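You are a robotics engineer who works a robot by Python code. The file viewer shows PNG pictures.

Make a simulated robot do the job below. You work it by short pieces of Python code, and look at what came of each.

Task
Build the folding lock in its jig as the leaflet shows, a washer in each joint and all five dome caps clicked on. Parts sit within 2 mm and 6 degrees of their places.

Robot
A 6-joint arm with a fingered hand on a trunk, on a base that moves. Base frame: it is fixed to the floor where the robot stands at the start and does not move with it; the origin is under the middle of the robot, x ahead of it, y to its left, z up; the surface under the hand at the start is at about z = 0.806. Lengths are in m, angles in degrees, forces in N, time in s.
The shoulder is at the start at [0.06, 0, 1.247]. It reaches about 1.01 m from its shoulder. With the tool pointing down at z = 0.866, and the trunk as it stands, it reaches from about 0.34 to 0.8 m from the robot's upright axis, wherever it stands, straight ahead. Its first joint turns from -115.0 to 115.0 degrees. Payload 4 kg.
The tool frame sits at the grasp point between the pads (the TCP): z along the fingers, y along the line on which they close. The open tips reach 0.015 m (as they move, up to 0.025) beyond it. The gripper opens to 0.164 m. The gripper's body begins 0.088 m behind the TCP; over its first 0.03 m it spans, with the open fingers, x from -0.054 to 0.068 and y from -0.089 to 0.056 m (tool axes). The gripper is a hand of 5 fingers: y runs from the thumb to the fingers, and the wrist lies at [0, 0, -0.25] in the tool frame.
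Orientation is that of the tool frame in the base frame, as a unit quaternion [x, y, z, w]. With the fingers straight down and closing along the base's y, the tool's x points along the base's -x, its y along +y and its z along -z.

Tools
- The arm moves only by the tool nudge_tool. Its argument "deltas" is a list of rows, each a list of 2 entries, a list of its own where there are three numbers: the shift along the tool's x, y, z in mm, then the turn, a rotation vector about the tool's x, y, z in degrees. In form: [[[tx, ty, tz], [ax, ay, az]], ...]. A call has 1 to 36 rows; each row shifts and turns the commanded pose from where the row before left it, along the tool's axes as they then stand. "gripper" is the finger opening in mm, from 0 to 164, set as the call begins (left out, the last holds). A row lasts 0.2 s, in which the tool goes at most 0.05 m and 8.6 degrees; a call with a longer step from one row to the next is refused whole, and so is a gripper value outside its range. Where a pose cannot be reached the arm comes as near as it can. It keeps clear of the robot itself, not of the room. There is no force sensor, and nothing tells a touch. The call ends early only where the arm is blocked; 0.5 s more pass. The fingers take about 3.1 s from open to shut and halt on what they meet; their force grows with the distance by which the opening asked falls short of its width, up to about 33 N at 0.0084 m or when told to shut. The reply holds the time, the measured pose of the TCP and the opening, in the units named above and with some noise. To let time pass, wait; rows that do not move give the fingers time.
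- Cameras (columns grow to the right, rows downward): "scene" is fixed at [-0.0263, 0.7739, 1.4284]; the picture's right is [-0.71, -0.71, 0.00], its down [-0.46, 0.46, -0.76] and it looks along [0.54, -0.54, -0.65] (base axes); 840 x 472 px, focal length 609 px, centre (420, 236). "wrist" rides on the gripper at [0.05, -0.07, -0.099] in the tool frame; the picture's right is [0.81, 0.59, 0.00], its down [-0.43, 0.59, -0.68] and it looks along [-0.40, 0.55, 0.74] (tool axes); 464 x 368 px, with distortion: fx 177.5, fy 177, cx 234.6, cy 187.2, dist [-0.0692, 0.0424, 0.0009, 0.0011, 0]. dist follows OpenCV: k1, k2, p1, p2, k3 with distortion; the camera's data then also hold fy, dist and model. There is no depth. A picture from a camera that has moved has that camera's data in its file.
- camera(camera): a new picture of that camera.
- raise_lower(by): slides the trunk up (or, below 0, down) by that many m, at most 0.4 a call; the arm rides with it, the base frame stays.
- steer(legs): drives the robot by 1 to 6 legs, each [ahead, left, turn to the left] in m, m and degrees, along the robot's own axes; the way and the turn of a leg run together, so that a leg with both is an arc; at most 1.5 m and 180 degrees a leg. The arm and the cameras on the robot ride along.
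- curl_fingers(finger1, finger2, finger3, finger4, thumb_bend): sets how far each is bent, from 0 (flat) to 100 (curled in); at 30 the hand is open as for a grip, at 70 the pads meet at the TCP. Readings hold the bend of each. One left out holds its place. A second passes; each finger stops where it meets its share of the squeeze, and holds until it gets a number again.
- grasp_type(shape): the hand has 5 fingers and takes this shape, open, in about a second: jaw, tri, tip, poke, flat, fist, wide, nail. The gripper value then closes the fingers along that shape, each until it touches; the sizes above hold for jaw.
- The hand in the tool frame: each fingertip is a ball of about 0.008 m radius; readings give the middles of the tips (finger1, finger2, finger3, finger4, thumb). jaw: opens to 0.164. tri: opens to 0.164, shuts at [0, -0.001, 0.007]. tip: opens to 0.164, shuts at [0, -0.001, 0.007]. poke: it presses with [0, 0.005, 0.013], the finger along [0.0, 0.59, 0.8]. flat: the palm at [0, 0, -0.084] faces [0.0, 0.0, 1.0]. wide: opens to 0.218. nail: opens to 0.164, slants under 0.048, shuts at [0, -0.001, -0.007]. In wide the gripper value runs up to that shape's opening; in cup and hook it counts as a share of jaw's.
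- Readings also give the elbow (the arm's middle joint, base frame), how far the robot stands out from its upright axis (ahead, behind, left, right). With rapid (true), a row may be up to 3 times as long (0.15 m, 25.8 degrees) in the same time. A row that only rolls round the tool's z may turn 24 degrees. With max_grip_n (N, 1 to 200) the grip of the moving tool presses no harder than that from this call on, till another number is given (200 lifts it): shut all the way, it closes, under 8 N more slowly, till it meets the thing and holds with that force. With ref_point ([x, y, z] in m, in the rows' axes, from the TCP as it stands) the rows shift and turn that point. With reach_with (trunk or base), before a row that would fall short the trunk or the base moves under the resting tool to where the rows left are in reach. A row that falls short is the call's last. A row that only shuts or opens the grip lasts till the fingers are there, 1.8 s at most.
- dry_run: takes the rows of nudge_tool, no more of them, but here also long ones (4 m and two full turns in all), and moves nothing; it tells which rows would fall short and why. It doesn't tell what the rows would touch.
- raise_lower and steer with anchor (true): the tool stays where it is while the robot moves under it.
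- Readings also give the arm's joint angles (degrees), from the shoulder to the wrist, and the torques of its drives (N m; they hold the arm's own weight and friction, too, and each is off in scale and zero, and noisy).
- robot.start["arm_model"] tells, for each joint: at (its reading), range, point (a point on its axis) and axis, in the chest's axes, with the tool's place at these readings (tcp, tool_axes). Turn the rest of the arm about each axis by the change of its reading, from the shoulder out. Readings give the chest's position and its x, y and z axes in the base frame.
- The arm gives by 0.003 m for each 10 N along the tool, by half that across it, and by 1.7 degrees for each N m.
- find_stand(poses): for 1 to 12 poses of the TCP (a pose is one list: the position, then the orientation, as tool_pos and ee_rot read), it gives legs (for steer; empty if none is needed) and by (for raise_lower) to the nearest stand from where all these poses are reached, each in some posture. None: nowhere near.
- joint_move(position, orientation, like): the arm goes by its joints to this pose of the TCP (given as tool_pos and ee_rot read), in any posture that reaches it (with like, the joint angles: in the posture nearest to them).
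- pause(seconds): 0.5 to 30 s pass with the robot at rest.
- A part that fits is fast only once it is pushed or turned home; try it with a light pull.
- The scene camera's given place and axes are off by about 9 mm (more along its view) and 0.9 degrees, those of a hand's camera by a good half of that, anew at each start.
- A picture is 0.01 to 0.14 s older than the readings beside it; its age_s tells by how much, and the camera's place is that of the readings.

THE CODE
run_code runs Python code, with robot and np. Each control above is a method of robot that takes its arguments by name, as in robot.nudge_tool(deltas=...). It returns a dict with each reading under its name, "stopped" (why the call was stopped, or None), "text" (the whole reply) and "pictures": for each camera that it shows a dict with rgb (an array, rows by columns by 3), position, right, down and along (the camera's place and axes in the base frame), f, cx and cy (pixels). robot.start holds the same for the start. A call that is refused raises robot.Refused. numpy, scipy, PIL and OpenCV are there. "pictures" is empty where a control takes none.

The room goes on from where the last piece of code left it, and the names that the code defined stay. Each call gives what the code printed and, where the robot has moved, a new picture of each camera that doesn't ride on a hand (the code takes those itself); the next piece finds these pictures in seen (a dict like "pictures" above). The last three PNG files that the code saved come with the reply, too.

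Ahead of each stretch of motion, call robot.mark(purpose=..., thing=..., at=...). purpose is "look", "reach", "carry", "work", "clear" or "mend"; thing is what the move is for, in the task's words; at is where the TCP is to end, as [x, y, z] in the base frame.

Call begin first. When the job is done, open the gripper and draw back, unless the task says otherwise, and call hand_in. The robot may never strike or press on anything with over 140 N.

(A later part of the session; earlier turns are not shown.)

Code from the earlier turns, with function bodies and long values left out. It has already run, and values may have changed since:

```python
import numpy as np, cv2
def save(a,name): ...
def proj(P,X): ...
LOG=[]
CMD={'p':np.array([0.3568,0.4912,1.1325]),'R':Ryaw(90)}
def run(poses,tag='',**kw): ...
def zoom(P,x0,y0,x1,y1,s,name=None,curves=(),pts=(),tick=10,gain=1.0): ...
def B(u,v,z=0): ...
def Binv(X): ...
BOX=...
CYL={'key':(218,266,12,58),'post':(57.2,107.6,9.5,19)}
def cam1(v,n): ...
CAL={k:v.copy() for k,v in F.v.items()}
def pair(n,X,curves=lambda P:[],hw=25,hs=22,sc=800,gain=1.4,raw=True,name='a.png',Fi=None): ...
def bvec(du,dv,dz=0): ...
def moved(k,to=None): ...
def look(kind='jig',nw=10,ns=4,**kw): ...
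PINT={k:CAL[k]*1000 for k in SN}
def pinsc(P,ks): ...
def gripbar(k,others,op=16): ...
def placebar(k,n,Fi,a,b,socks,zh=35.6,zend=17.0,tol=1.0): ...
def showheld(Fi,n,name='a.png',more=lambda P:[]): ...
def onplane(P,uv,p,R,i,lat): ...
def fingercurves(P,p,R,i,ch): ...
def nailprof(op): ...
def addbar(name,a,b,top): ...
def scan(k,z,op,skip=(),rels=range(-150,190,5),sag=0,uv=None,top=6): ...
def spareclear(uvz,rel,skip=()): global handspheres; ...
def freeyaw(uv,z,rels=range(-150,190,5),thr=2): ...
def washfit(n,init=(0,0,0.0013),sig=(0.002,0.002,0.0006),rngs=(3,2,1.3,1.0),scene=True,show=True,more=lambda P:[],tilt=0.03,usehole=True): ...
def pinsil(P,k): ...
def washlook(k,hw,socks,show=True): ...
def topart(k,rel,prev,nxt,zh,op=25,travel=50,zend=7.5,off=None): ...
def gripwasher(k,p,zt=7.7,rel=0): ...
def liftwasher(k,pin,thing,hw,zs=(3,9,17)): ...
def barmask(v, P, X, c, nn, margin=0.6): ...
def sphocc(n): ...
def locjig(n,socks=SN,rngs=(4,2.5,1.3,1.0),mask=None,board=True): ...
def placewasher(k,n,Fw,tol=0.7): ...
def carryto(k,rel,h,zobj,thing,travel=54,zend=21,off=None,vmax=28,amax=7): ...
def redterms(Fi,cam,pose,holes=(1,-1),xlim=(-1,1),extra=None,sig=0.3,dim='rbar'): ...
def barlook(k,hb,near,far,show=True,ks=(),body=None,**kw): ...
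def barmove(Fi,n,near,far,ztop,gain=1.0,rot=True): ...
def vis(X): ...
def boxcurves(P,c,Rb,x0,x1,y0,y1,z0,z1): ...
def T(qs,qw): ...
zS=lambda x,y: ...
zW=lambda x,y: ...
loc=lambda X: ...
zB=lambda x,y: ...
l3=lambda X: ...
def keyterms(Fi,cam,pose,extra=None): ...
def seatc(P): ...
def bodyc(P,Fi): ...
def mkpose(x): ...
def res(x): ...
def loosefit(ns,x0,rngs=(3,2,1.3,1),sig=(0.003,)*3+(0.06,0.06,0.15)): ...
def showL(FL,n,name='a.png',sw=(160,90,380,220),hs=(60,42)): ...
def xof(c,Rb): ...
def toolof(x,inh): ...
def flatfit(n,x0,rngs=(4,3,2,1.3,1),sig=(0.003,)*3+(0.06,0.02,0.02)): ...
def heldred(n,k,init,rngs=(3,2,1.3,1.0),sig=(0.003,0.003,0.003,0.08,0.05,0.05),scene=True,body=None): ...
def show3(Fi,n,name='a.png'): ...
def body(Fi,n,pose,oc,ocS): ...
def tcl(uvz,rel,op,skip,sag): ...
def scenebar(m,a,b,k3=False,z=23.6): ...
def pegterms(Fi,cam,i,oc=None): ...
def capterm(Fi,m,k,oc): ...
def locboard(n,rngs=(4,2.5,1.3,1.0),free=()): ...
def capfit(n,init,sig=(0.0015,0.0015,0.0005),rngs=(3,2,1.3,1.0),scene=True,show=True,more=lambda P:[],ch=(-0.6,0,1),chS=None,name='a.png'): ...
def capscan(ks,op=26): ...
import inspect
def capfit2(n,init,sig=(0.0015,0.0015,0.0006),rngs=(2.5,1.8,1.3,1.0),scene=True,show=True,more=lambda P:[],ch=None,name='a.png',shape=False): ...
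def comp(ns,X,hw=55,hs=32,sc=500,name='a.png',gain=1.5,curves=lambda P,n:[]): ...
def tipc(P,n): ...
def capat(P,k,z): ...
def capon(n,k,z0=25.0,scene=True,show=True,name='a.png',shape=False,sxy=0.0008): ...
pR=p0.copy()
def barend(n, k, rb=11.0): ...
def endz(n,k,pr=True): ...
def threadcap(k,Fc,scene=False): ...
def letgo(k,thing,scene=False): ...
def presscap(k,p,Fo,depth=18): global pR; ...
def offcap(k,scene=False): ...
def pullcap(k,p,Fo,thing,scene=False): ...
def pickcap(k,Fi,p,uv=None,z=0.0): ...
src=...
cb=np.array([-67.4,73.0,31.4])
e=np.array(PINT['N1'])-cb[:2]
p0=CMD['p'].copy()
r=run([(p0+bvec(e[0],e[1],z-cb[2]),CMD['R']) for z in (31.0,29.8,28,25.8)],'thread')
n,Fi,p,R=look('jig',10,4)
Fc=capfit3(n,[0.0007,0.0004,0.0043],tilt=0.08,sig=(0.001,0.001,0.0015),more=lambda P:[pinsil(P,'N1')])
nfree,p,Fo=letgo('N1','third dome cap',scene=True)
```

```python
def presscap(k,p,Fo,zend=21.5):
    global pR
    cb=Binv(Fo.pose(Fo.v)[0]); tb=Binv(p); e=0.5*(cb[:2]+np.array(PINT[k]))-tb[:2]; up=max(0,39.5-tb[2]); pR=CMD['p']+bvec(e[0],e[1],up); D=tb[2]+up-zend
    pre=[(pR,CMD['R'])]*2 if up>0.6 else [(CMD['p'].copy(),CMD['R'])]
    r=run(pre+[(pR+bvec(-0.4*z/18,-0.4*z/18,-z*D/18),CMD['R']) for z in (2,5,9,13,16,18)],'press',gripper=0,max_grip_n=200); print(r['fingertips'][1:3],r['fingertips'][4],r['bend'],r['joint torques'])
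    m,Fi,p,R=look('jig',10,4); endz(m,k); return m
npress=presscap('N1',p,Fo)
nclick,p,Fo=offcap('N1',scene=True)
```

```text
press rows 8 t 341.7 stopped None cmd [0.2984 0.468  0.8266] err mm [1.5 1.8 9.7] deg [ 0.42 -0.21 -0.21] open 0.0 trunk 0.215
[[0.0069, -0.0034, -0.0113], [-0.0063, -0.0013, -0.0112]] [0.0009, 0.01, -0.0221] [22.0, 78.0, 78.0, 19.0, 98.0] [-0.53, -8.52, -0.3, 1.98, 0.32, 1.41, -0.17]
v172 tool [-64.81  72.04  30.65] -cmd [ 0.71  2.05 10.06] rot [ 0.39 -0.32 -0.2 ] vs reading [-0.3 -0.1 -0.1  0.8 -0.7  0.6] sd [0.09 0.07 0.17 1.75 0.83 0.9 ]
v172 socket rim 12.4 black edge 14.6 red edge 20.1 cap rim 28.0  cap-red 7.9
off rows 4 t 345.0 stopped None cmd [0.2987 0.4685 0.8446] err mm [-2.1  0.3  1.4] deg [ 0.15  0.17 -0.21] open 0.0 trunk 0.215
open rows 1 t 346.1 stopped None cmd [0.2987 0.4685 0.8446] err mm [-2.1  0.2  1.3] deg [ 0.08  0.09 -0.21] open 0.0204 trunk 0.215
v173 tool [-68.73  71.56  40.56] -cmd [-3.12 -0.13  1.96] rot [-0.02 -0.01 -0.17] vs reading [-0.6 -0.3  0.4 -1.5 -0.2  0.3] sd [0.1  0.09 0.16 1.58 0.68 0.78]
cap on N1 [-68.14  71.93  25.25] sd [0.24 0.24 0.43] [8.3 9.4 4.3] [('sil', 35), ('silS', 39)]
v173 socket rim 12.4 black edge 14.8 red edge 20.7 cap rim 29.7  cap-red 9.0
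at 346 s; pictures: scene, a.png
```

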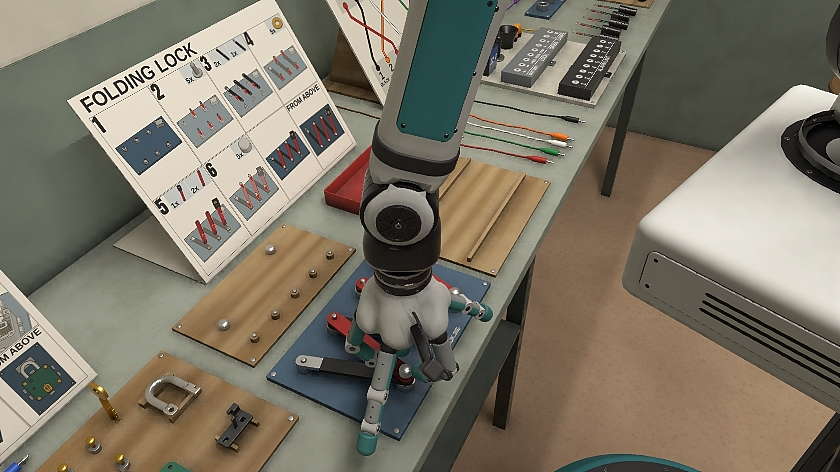

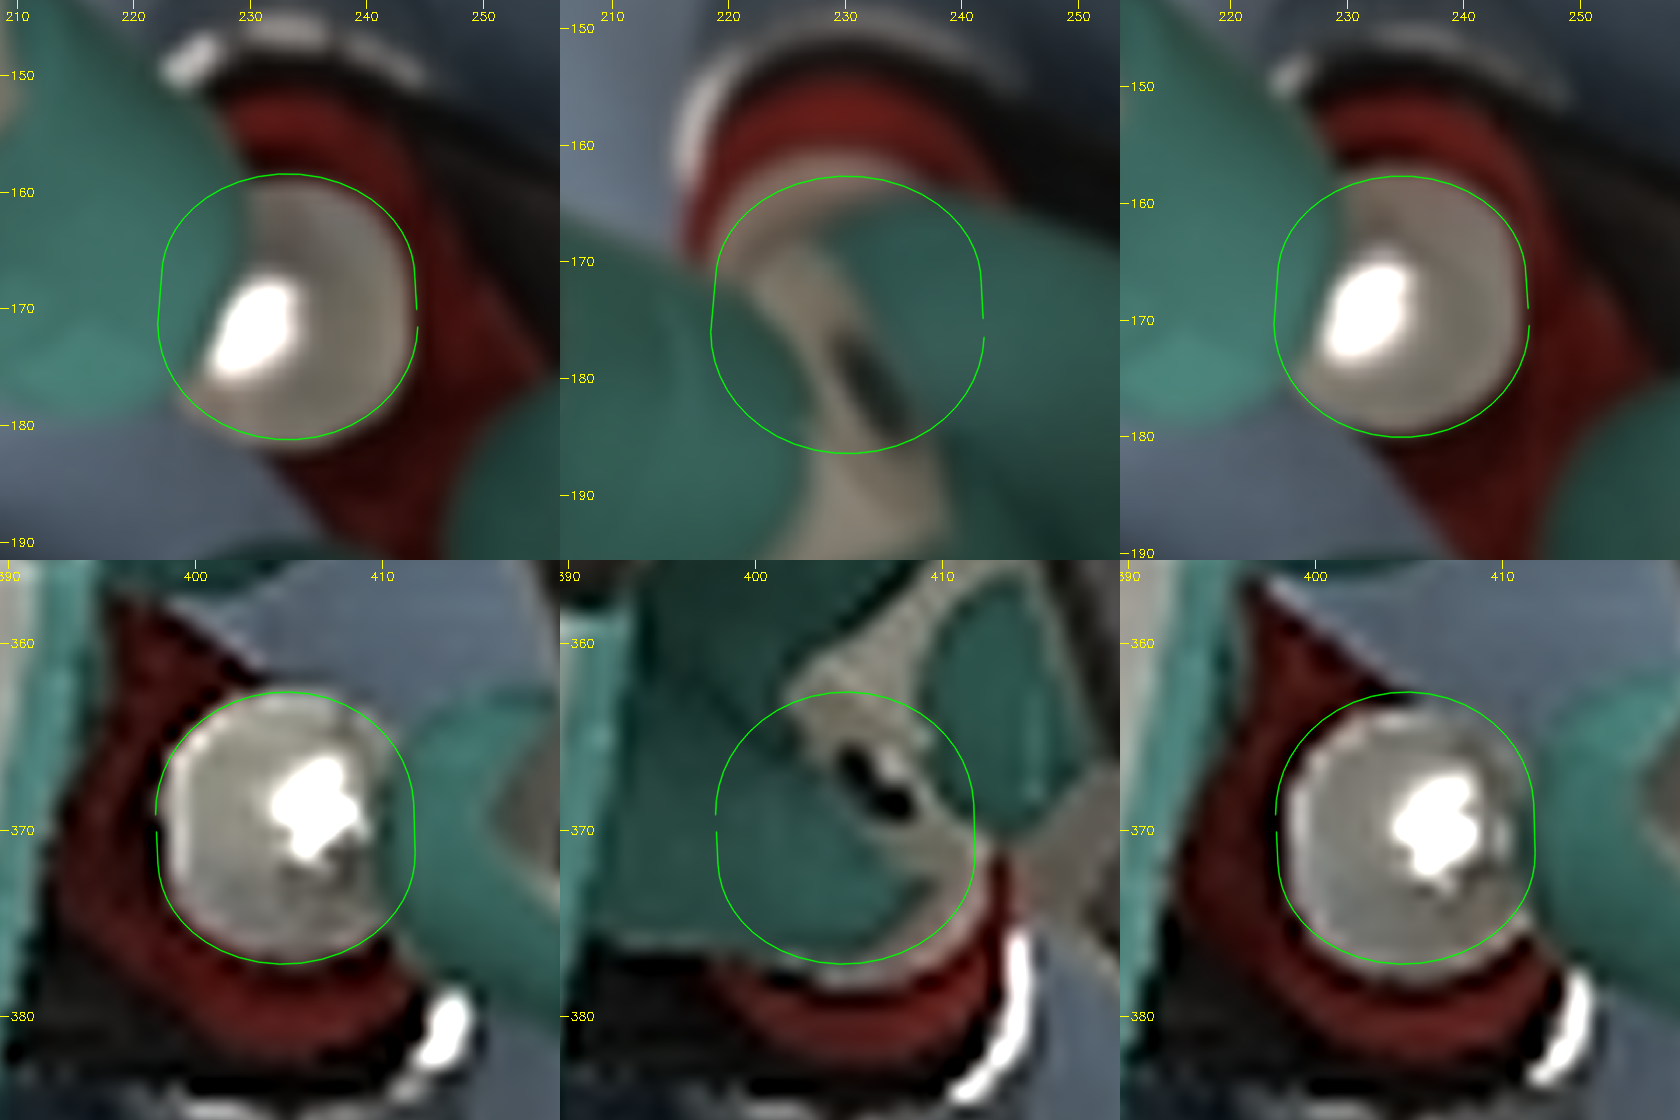

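```python
n=pullcap('N1',p,Fo,'third dome cap',scene=True)
```

```text
down rows 3 t 347.2 stopped None cmd [0.2991 0.469  0.83  ] err mm [-2.6  0.2  1.5] deg [ 0.09 -0.08 -0.21] open 0.0208 trunk 0.215
pinch rows 1 t 348.1 stopped None cmd [0.2991 0.469  0.83  ] err mm [-1.5  0.9  3.5] deg [ 0.18 -0.31 -0.21] open 0.0108 trunk 0.215
[[0.0086, 0.0093, -0.0057], [-0.0091, 0.0103, -0.0061]] [-0.0008, -0.0181, -0.0063] [0.0, 73.0, 73.0, 0.0, 60.0] [0.87, -16.66, -0.28, -3.41, 0.07, 0.65, -0.13]
v174 tool [-66.1   72.58  26.85] -cmd [-1.39  1.12  2.81] rot [ 0.15 -0.19 -0.21] vs reading [-0.  -0.5 -0.5 -0.6  1.5 -0.1] sd [0.22 0.09 0.18 1.66 0.76 0.89]
v174 socket rim 12.3 black edge 14.8 red edge 20.4 cap rim 28.1  cap-red 7.7
pull rows 3 t 349.2 stopped None cmd [0.2991 0.469  0.835 ] err mm [-0.8  0.7  0.2] deg [ 0.18 -0.31 -0.21] open 0.0059 trunk 0.215
[[0.0065, 0.0066, -0.005], [-0.0068, 0.0077, -0.0052]] [0.0004, -0.0154, -0.0071] [15.0, 73.0, 73.0, 14.0, 61.0] [1.17, -17.79, -0.34, -2.82, 0.11, 0.83, -0.18]
v175 tool [-66.3   72.28  29.99] -cmd [-1.48  0.77  0.95] rot [ 0.09 -0.18 -0.18] vs reading [-0.3 -0.1  0.4 -1.2  1.9 -0.3] sd [0.21 0.11 0.17 1.67 0.68 0.87]
v175 socket rim 12.6 black edge 14.9 red edge 20.2 cap rim 28.7  cap-red 8.5
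cap on N1 [-68.37  71.46  24.08] sd [0.32 0.32 0.61] [8.3 9.4 4.3] [('sil', 11), ('silS', 13)]
at 349 s; pictures: scene, a.png
```

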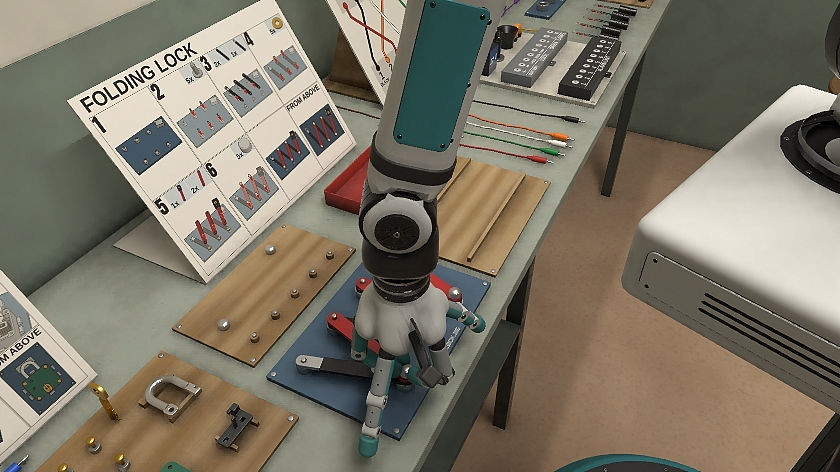

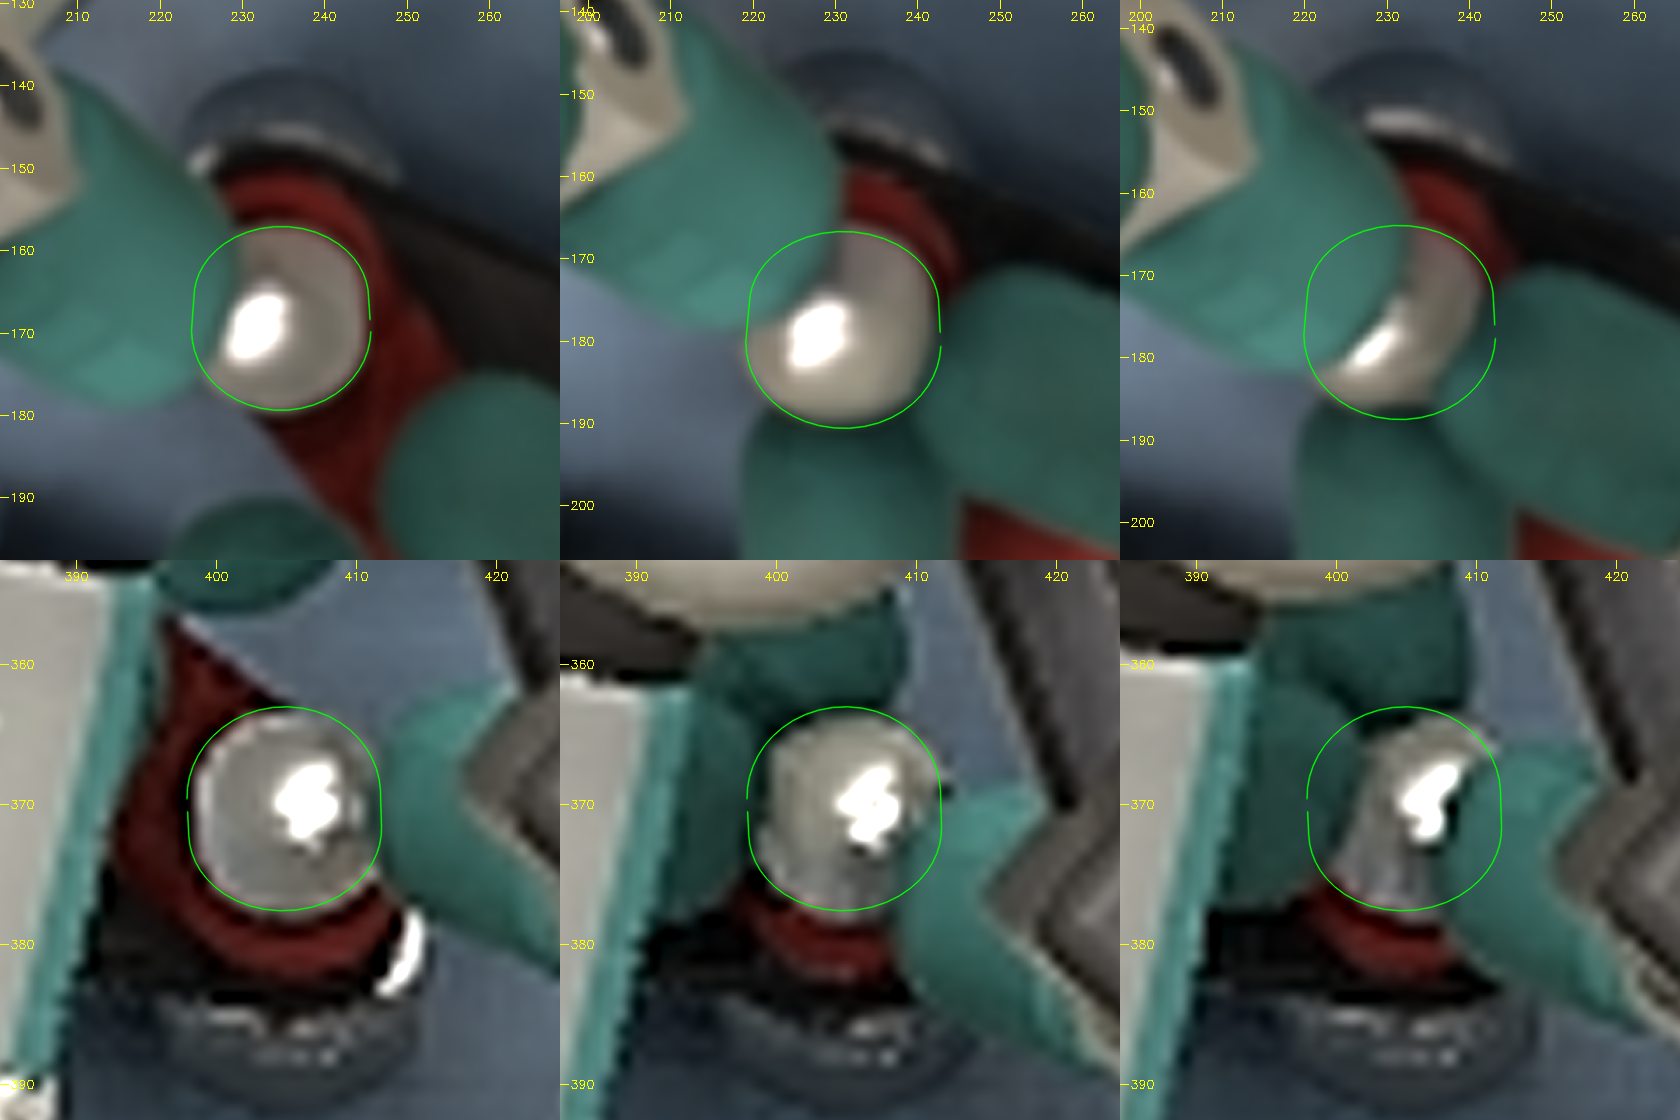

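```python
CYL['capN1']=(*PINT['N1'],8.3,34.5)
for k in ('F1','F2'):
    print(k,[(rel,spareclear([*PINT[k],26],rel)[:2]) for rel in range(-60,135,5) if spareclear([*PINT[k],26],rel)[0]>-4])
print(LOG[-1]["joints allow a turn about the tool's z of"], BOX)
```

```text
F1 [(15, (-3.8, 'body2')), (20, (-2.1, 'K1_7')), (70, (2.1, 'R1_4')), (75, (0.7, 'K2_4'))]
F2 [(-15, (-2.8, 'R1_12')), (70, (2.0, 'R2_4')), (75, (-0.2, 'pegtip4')), (125, (-3.5, 'R3_9')), (130, (-1.1, 'R3_10'))]
[130.0, -210.0] {'scrap': (141, 229, -391, -196, 20), 'shackle': (145, 205, 192, 240, 17), 'bolt': (62, 95, 195, 245, 18), 'seat': (35, 80, -135, -80, 22), 'rails': (-52, 60, -415, -166, 8)}
at 349 s; pictures: none, as the robot has not moved
```

```python
topart('C1',47,'third dome cap','fourth dome cap',12.0,op=26,travel=52,zend=0.4,off=bvec(-2.4,-0.5,1.7))
n,Fi,p,R=look('board',10,3,free=('C1',)); print(Fi.v['C1']*1000, Fi.sd['C1']*1000)
pair(n,B(*(Fi.v['C1']*1000),3),Fi=Fi,hw=60,hs=45,sc=700,gain=1.5,raw=False)
```

```text
release rows 1 t 350.9 stopped None cmd [0.2991 0.469  0.835 ] err mm [-2.9 -1.3  1.8] deg [ 0.08  0.09 -0.21] open 0.0261 trunk 0.215
over C1 rows 12 t 353.8 stopped None cmd [0.5424 0.579  0.8163] err mm [-1.4 -1.4  0.4] deg [ 0.16  0.2  -0.36] open 0.0259 trunk 0.215
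[[0.1132, -0.0368, -0.0109], [0.012, 0.0172, -0.0078], [-0.0129, 0.017, -0.0069], [-0.1063, -0.0347, -0.0049], [0.0001, -0.0211, -0.007]] [0.0, 70.0, 70.0, 11.0, 58.0]
C1 [198.15  99.14] was [197.91  99.23]
v176 tool [198.11  99.91  11.6 ] -cmd [-2.15 -0.52  1.3 ] rot [ 0.23 -0.04 -0.21] vs reading [ 0.1  0.   1.2  1.4 -2.3  1.3] sd [0.07 0.05 0.08 1.09 0.91 0.84]
[198.14699074  99.14139658] [0.16943076 0.14224278]
at 354 s; pictures: scene, a.png
```

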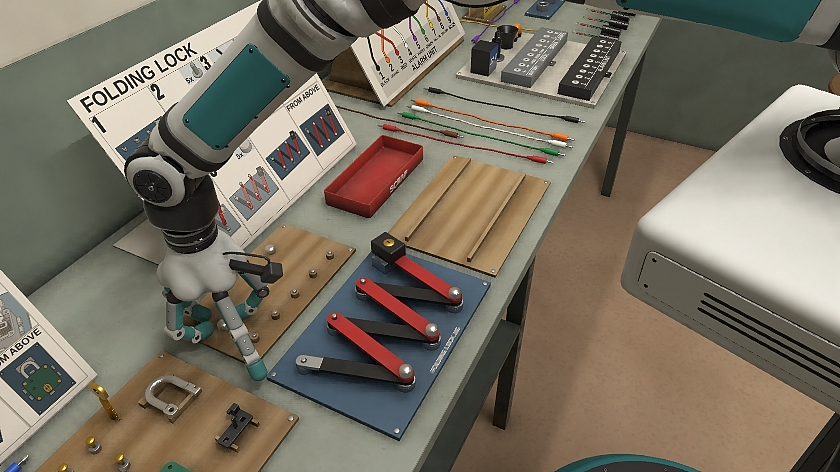

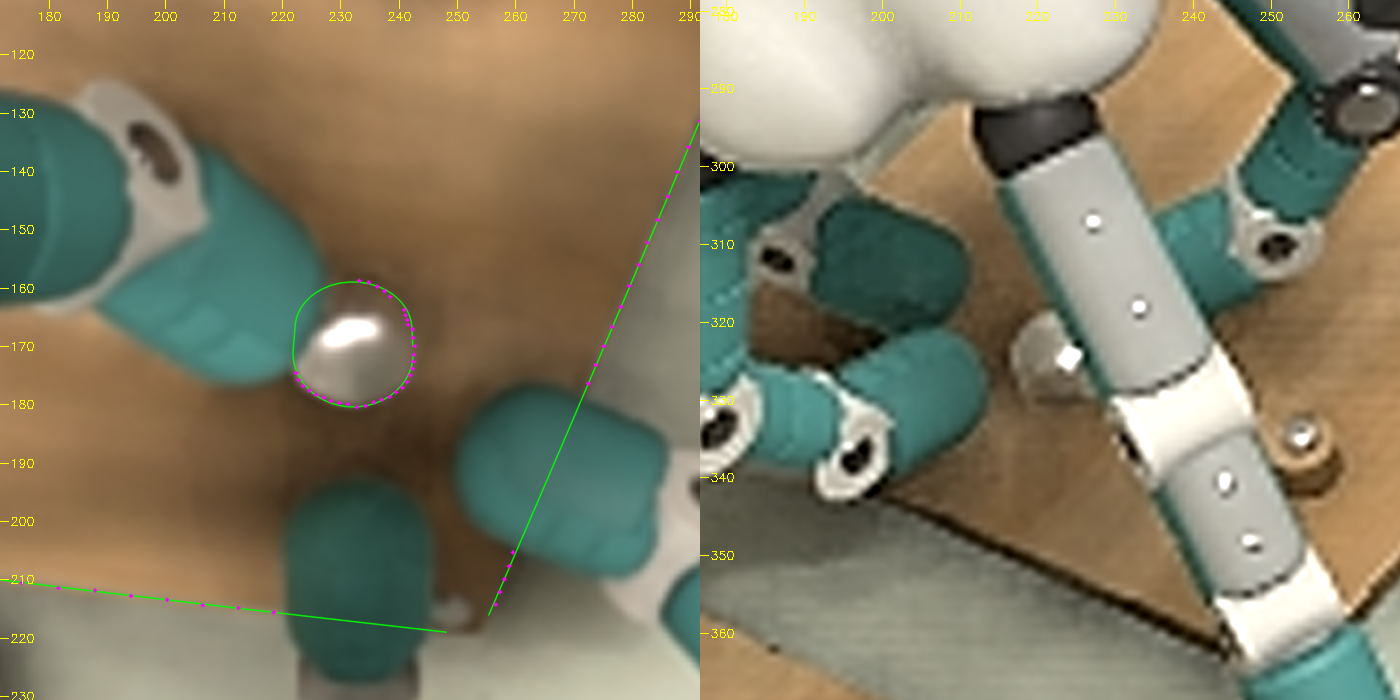

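```python
n,Fc=pickcap('C1',Fi,p,z=-1.0)
```

```text
down rows 4 t 355.0 stopped None cmd [0.5427 0.5783 0.8037] err mm [-0.9 -1.6  3.8] deg [-0.14 -0.09 -0.25] open 0.0261 trunk 0.215
pinch rows 1 t 355.7 stopped None cmd [0.5427 0.5783 0.8037] err mm [-0.8 -1.5  3.8] deg [ 0.    0.   -0.25] open 0.0136 trunk 0.215
[[0.008, 0.0121, -0.0081], [-0.0087, 0.012, -0.0084]] [0.0003, -0.0157, -0.0083] [0.0, 72.0, 73.0, 0.0, 61.0]
v177 tool [198.07  98.65   0.65] -cmd [-2.07 -1.01  2.95] rot [ 0.09 -0.16 -0.25] vs reading [-1.  -0.2 -0.6  0.3 -2.5  0.1] sd [0.06 0.04 0.07 1.02 0.86 0.79]
cap in hand [0.54 0.12 2.2 ] sd [0.33 0.45 0.54] base at [197.77  99.11  -1.55] [8.3 9.4 4.3] [('sil', 15)]
at 356 s; pictures: scene, a.png
```

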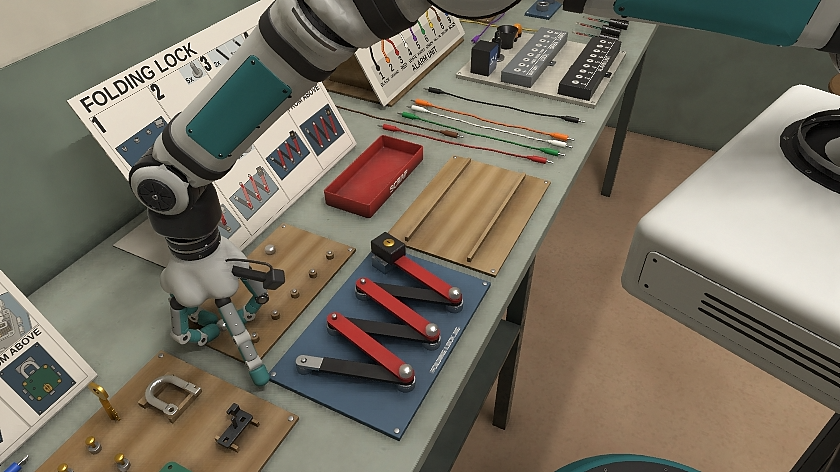

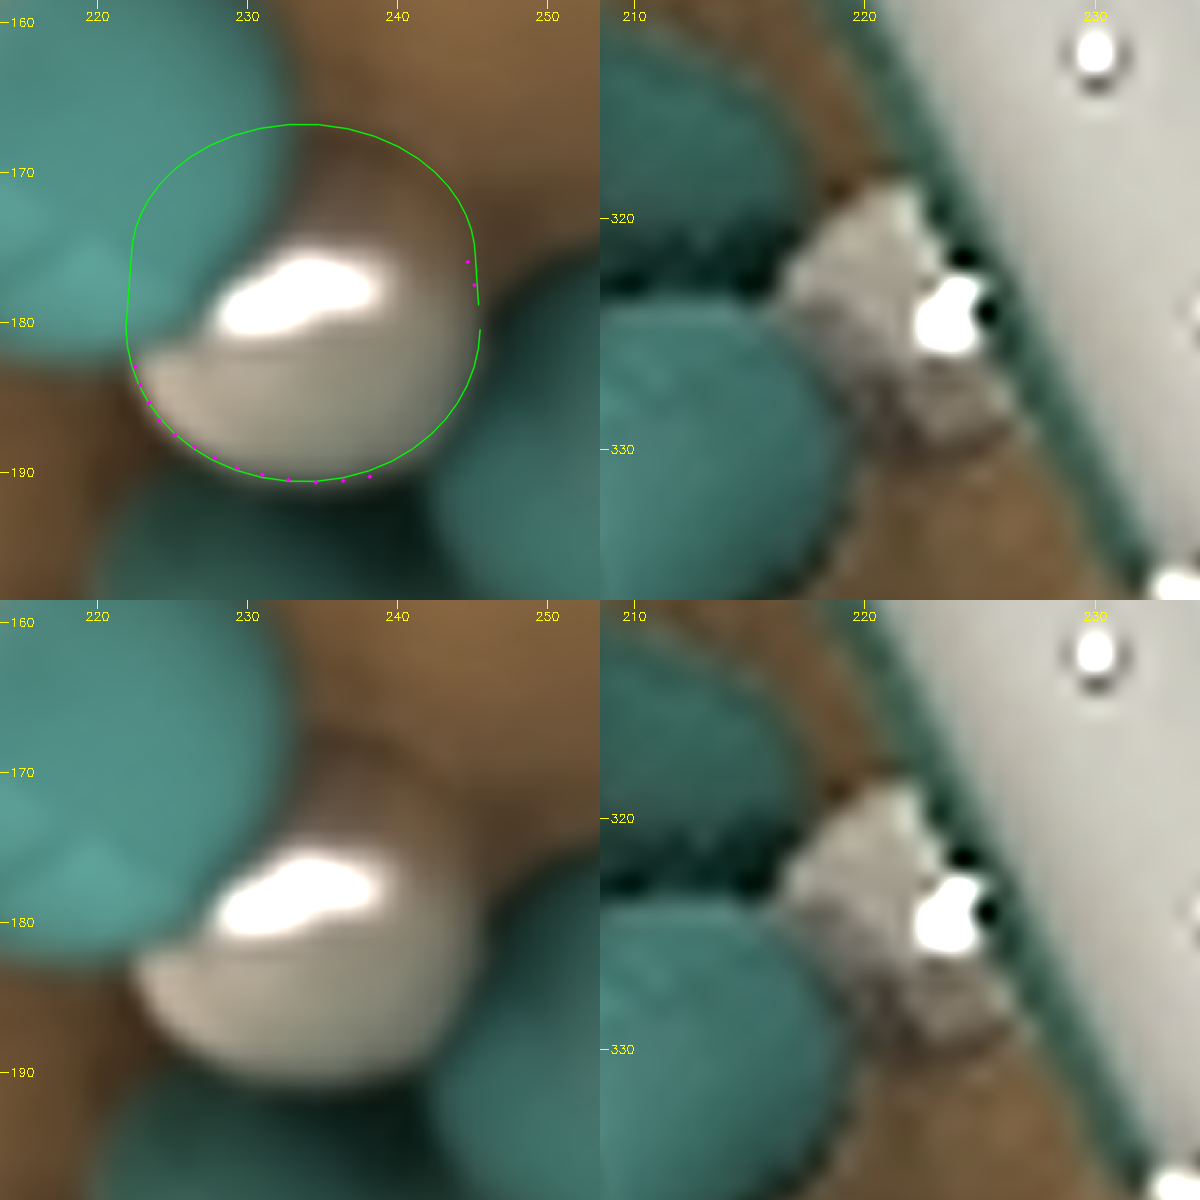

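```python
moved('C1'); CYL.pop('C1t',None)
hc=np.array([0.0003,0.0,0.0021])
carryto('F1',71,hc,33.8,'fourth dome cap',travel=54,zend=27.5,off=bvec(-2.3,-0.3,1.4),amax=6)
n,Fi,p,R=look('jig',10,4)
Fc=capfit3(n,hc,tilt=0.05,sig=(0.001,0.001,0.0012),more=lambda P:[pinsil(P,'F1')])
```

```text
carry rows 12 t 358.5 stopped None cmd [0.4288 0.4747 0.8405] err mm [-2.4 -1.4  2.1] deg [-0.11  0.   -0.33] open 0.012 trunk 0.215
[[0.0941, -0.0295, 0.0023], [0.0086, 0.0113, -0.0069], [-0.0069, 0.0094, -0.0089], [-0.0926, -0.0306, 0.0036], [0.0001, -0.0142, -0.0071]] [23.0, 72.0, 74.0, 24.0, 61.0]
v178 tool [57.16 35.65 35.67] -cmd [-2.46 -1.21  1.17] rot [-0.1  -0.17 -0.31] vs reading [ 0.1 -0.3  0.   0.4 -1.6  0.5] sd [0.17 0.13 0.08 0.83 0.57 0.64]
cap in hand [-1.33  1.48  5.44] sd [0.22 0.26 0.3 ] base at [58.92 36.59 30.23] [8.3 9.4 4.3] [('sil', 16), ('silS', 15)]
at 359 s; pictures: scene, a.png
```

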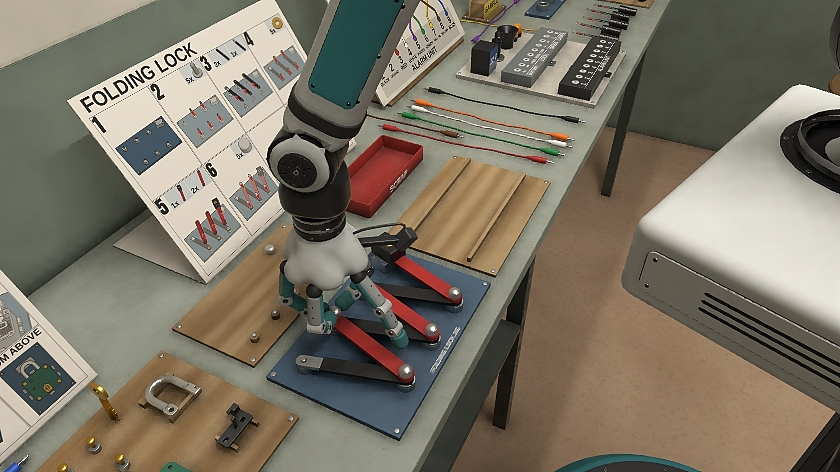

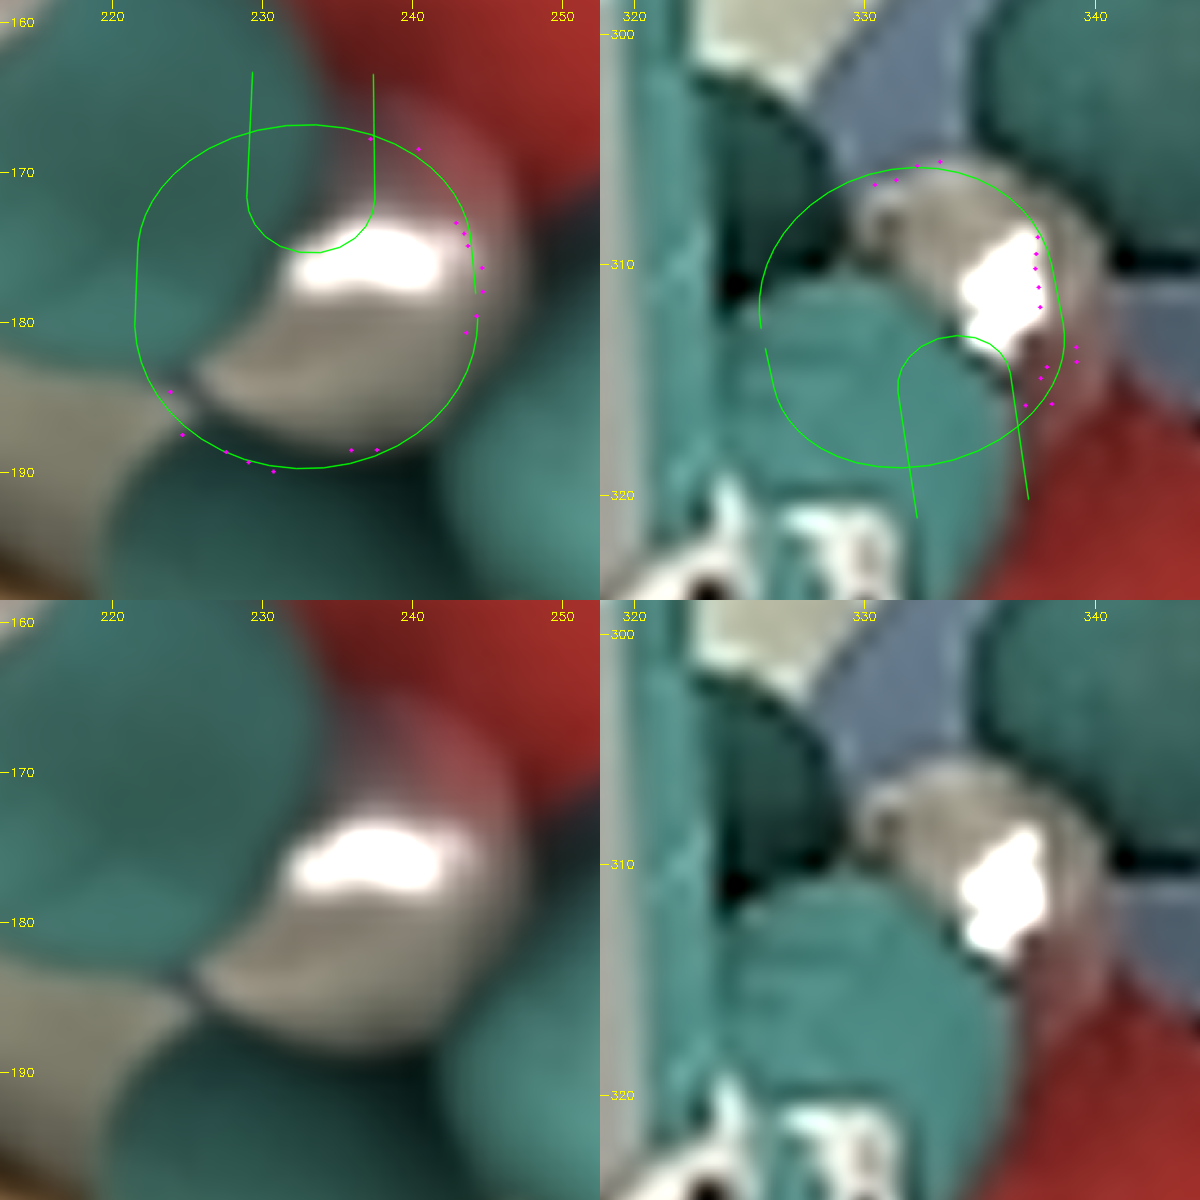

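```python
for t in (0.03,0.25):
    Fc=capfit3(n,[0.003,-0.0002,0.003],tilt=t,sig=(0.002,0.002,0.002),rngs=(2,1.5,1.2,1.0),more=lambda P:[pinsil(P,'F1')],show=t>0.1); print(np.degrees(Fc.v['hc'][3:]).round(1),np.degrees(Fc.sd['hc'][3:]).round(1))
```

```text
cap in hand [ 2.34 -0.    3.32] sd [0.18 0.24 0.31] base at [54.96 36.41 32.34] [8.3 9.4 4.3] [('sil', 25), ('silS', 18)]
[ 0.  -0.8] [1.6 1.5]
cap in hand [2.25 0.01 3.25] sd [0.24 0.37 0.34] base at [55.04 36.4  32.41] [8.3 9.4 4.3] [('sil', 25), ('silS', 17)]
[ 0.6 -3.5] [5.  3.1]
at 359 s; pictures: a.png
```

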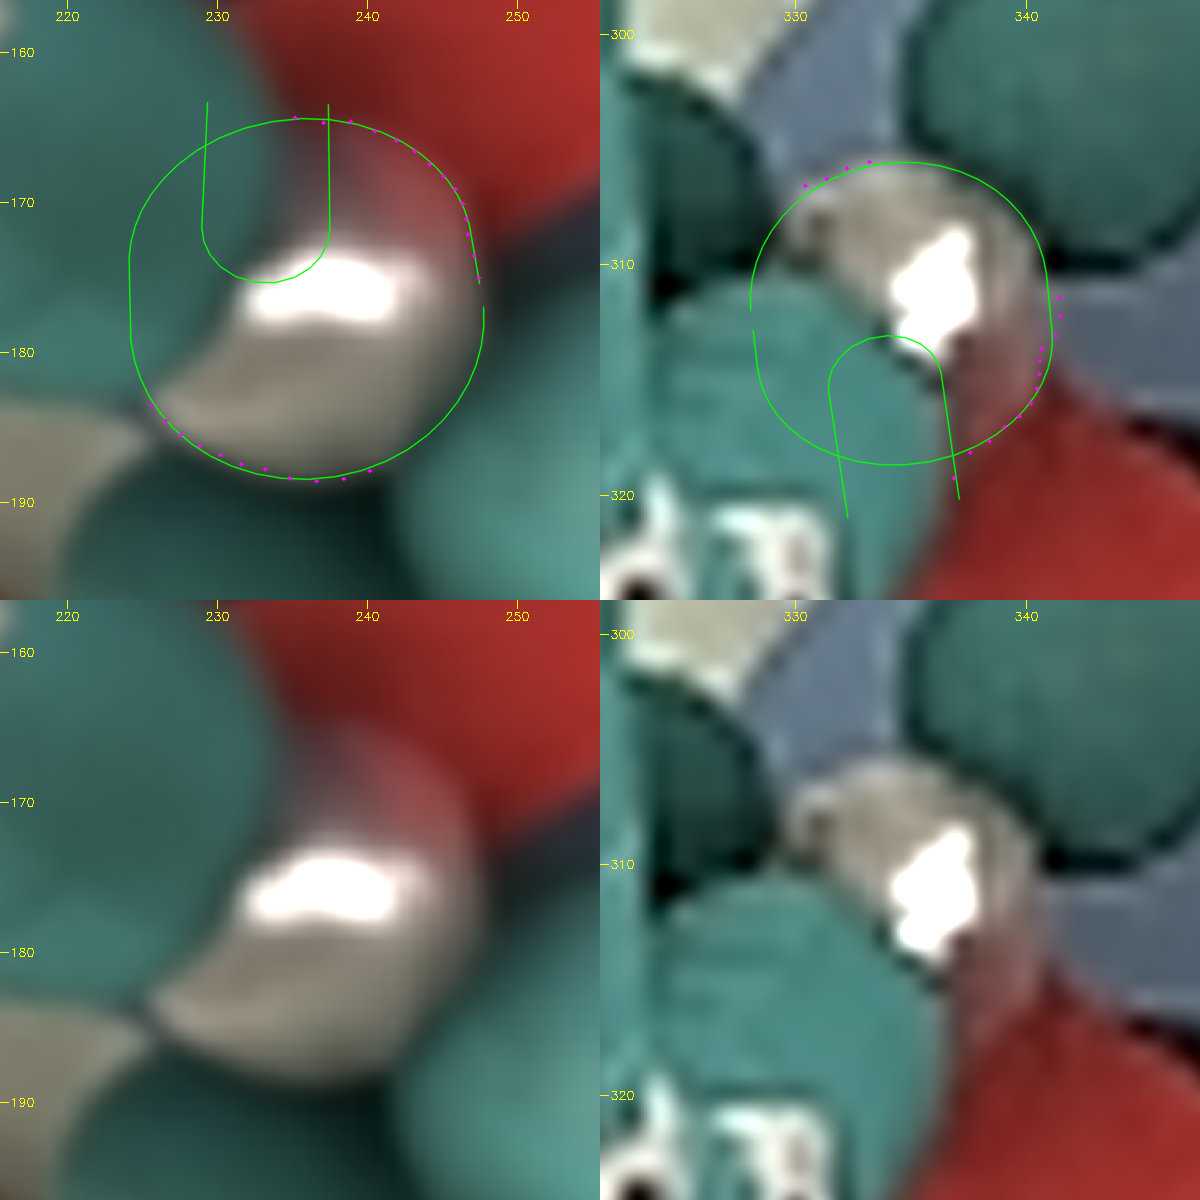

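```python
out=[]
for cam,ks in (('Sv142',('N1','N2','N3','F1','F2')),('Sv177',('N1','N2','N3','F1','F2'))):
    P=cam1(CAL,cam); row=[]
    for k in ks:
        q=np.round(proj(P,B(*PINT[k],26))[0]); h=9
        row.append(cv2.resize(zoom(P,q[0]-h,q[1]-h,q[0]+h,q[1]+h,320/2/h,gain=1.2,curves=[pinsil(P,k)] if cam=='Sv142' or k[0]=='F' else [capat(P,k,24.9)]),(320,320)))
    out.append(np.hstack(row))
save(np.vstack(out),'a.png')
```

```text
at 359 s; pictures: a.png
```

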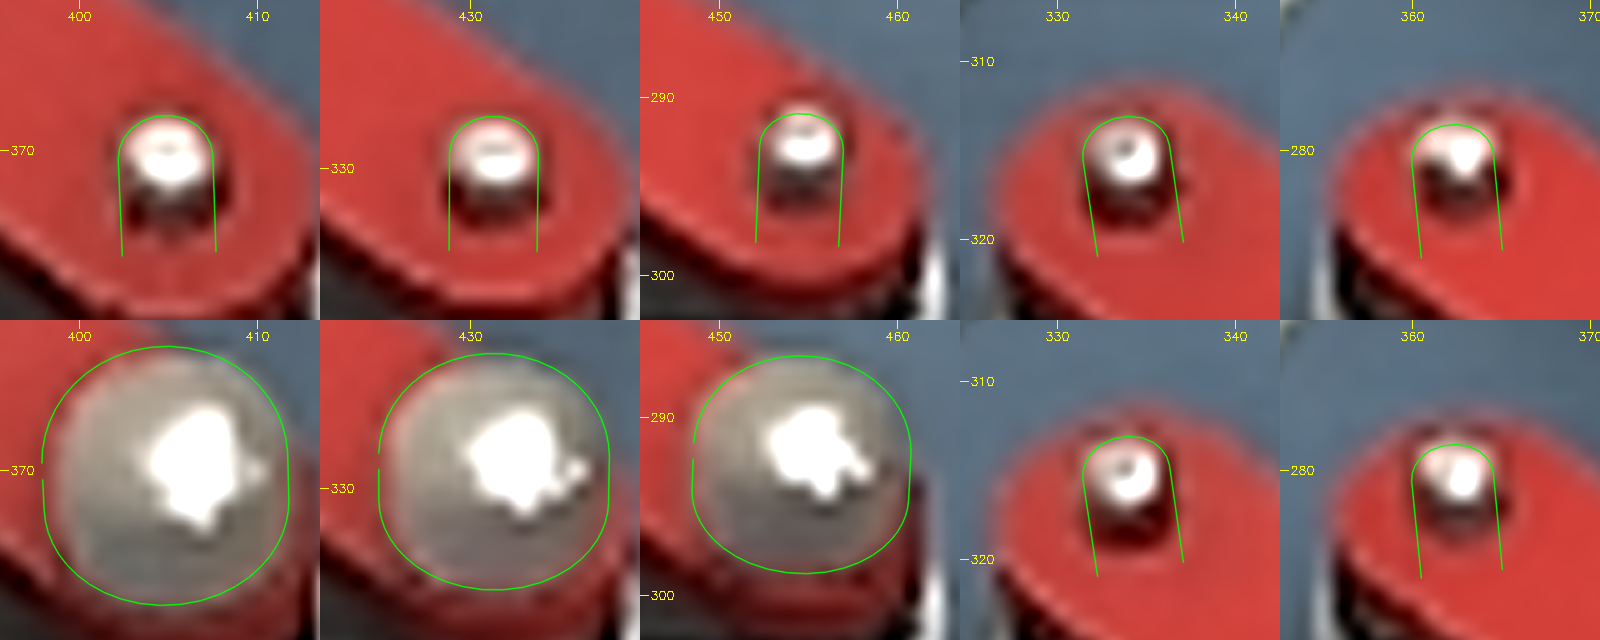

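```python
cb=Binv(Fc.pose(Fc.v)[0]); e=np.array([57.3,36.0])-cb[:2]
run([(CMD['p']+bvec(e[0],e[1],31.0-cb[2]),CMD['R'])],'align')
n,Fi,p,R=look('jig',10,4); Fc=capfit3(n,Fc.v['hc'],tilt=0.1,sig=(0.0015,0.0015,0.0015),rngs=(2,1.5,1.2,1.0),more=lambda P:[pinsil(P,'F1')]); print(np.degrees(Fc.v['hc'][3:]).round(1))
```

```text
align rows 1 t 359.0 stopped None cmd [0.4311 0.475  0.8391] err mm [-3.2 -0.2  1. ] deg [-0.11  0.   -0.33] open 0.012 trunk 0.215
v179 tool [59.   35.03 34.45] -cmd [-2.78 -1.54  1.36] rot [-0.06 -0.1  -0.29] vs reading [ 0.3 -0.9  0.7  0.1 -1.7  1.4] sd [0.17 0.12 0.08 0.8  0.59 0.63]
cap in hand [2.   0.48 3.81] sd [0.23 0.32 0.33] base at [57.28 36.15 30.64] [8.3 9.4 4.3] [('sil', 25), ('silS', 16)]
[-0.6 -4.1]
at 359 s; pictures: scene, a.png
```

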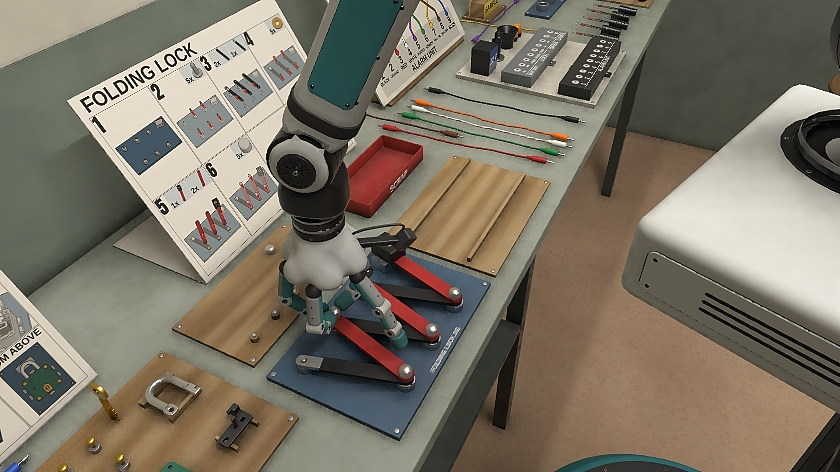

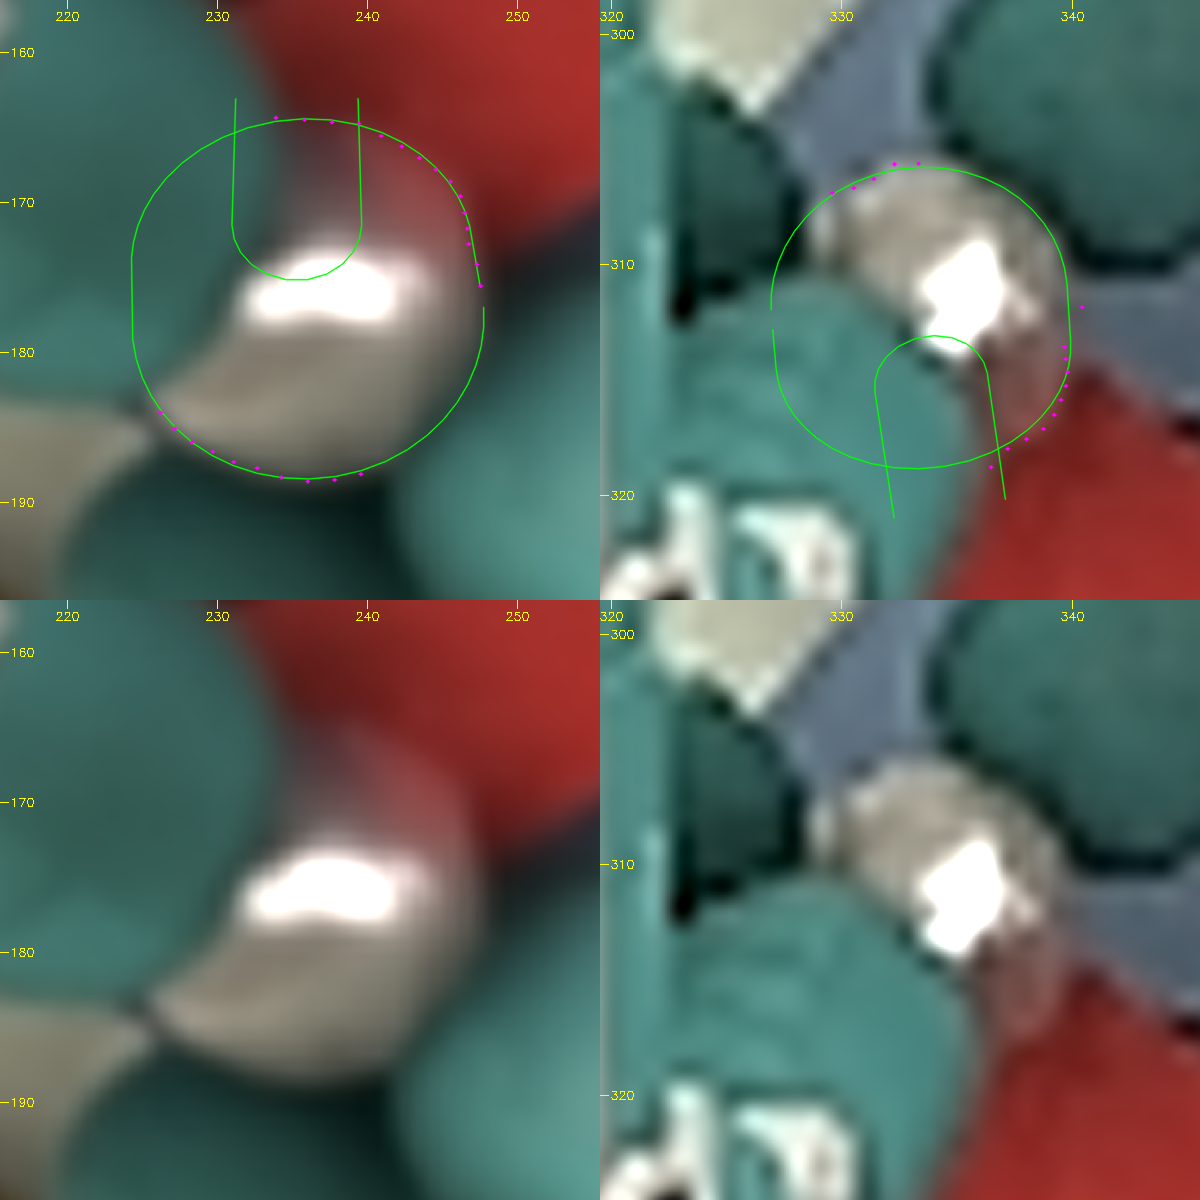

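```python
cb=Binv(Fc.pose(Fc.v)[0]); e=np.array([57.35,35.95])-cb[:2]; p0=CMD['p'].copy()
r=run([(p0+bvec(e[0],e[1],z-cb[2]),CMD['R']) for z in (29.7,27.9,25.8)],'thread'); print(r['fingertips'],r['bend'])
n,Fi,p,R=look('jig',10,4); Fc=capfit3(n,Fc.v['hc'],tilt=0.1,sig=(0.0015,0.0015,0.0015),rngs=(2,1.5,1.2,1.0),more=lambda P:[pinsil(P,'F1')]); print(np.degrees(Fc.v['hc'][3:]).round(1))
```

```text
thread rows 3 t 360.1 stopped None cmd [0.4312 0.4749 0.8342] err mm [-3.5 -0.6  2. ] deg [-0.11  0.   -0.45] open 0.0119 trunk 0.215
[[0.0938, -0.0303, 0.0027], [0.0074, 0.0126, -0.0074], [-0.0069, 0.0094, -0.0089], [-0.0926, -0.0306, 0.0036], [0.0001, -0.0142, -0.0071]] [23.0, 73.0, 74.0, 24.0, 61.0]
v180 tool [58.76 35.25 30.06] -cmd [-3.21 -1.25  1.81] rot [-0.14 -0.17 -0.35] vs reading [ 0.7 -0.2 -0.2 -1.4 -2.6  1.5] sd [0.14 0.14 0.08 0.73 0.6  0.66]
cap in hand [2.28 0.06 3.35] sd [0.23 0.29 0.33] base at [56.63 36.05 26.7 ] [8.3 9.4 4.3] [('sil', 23), ('silS', 16)]
[-7.4 10. ]
at 360 s; pictures: scene, a.png
```

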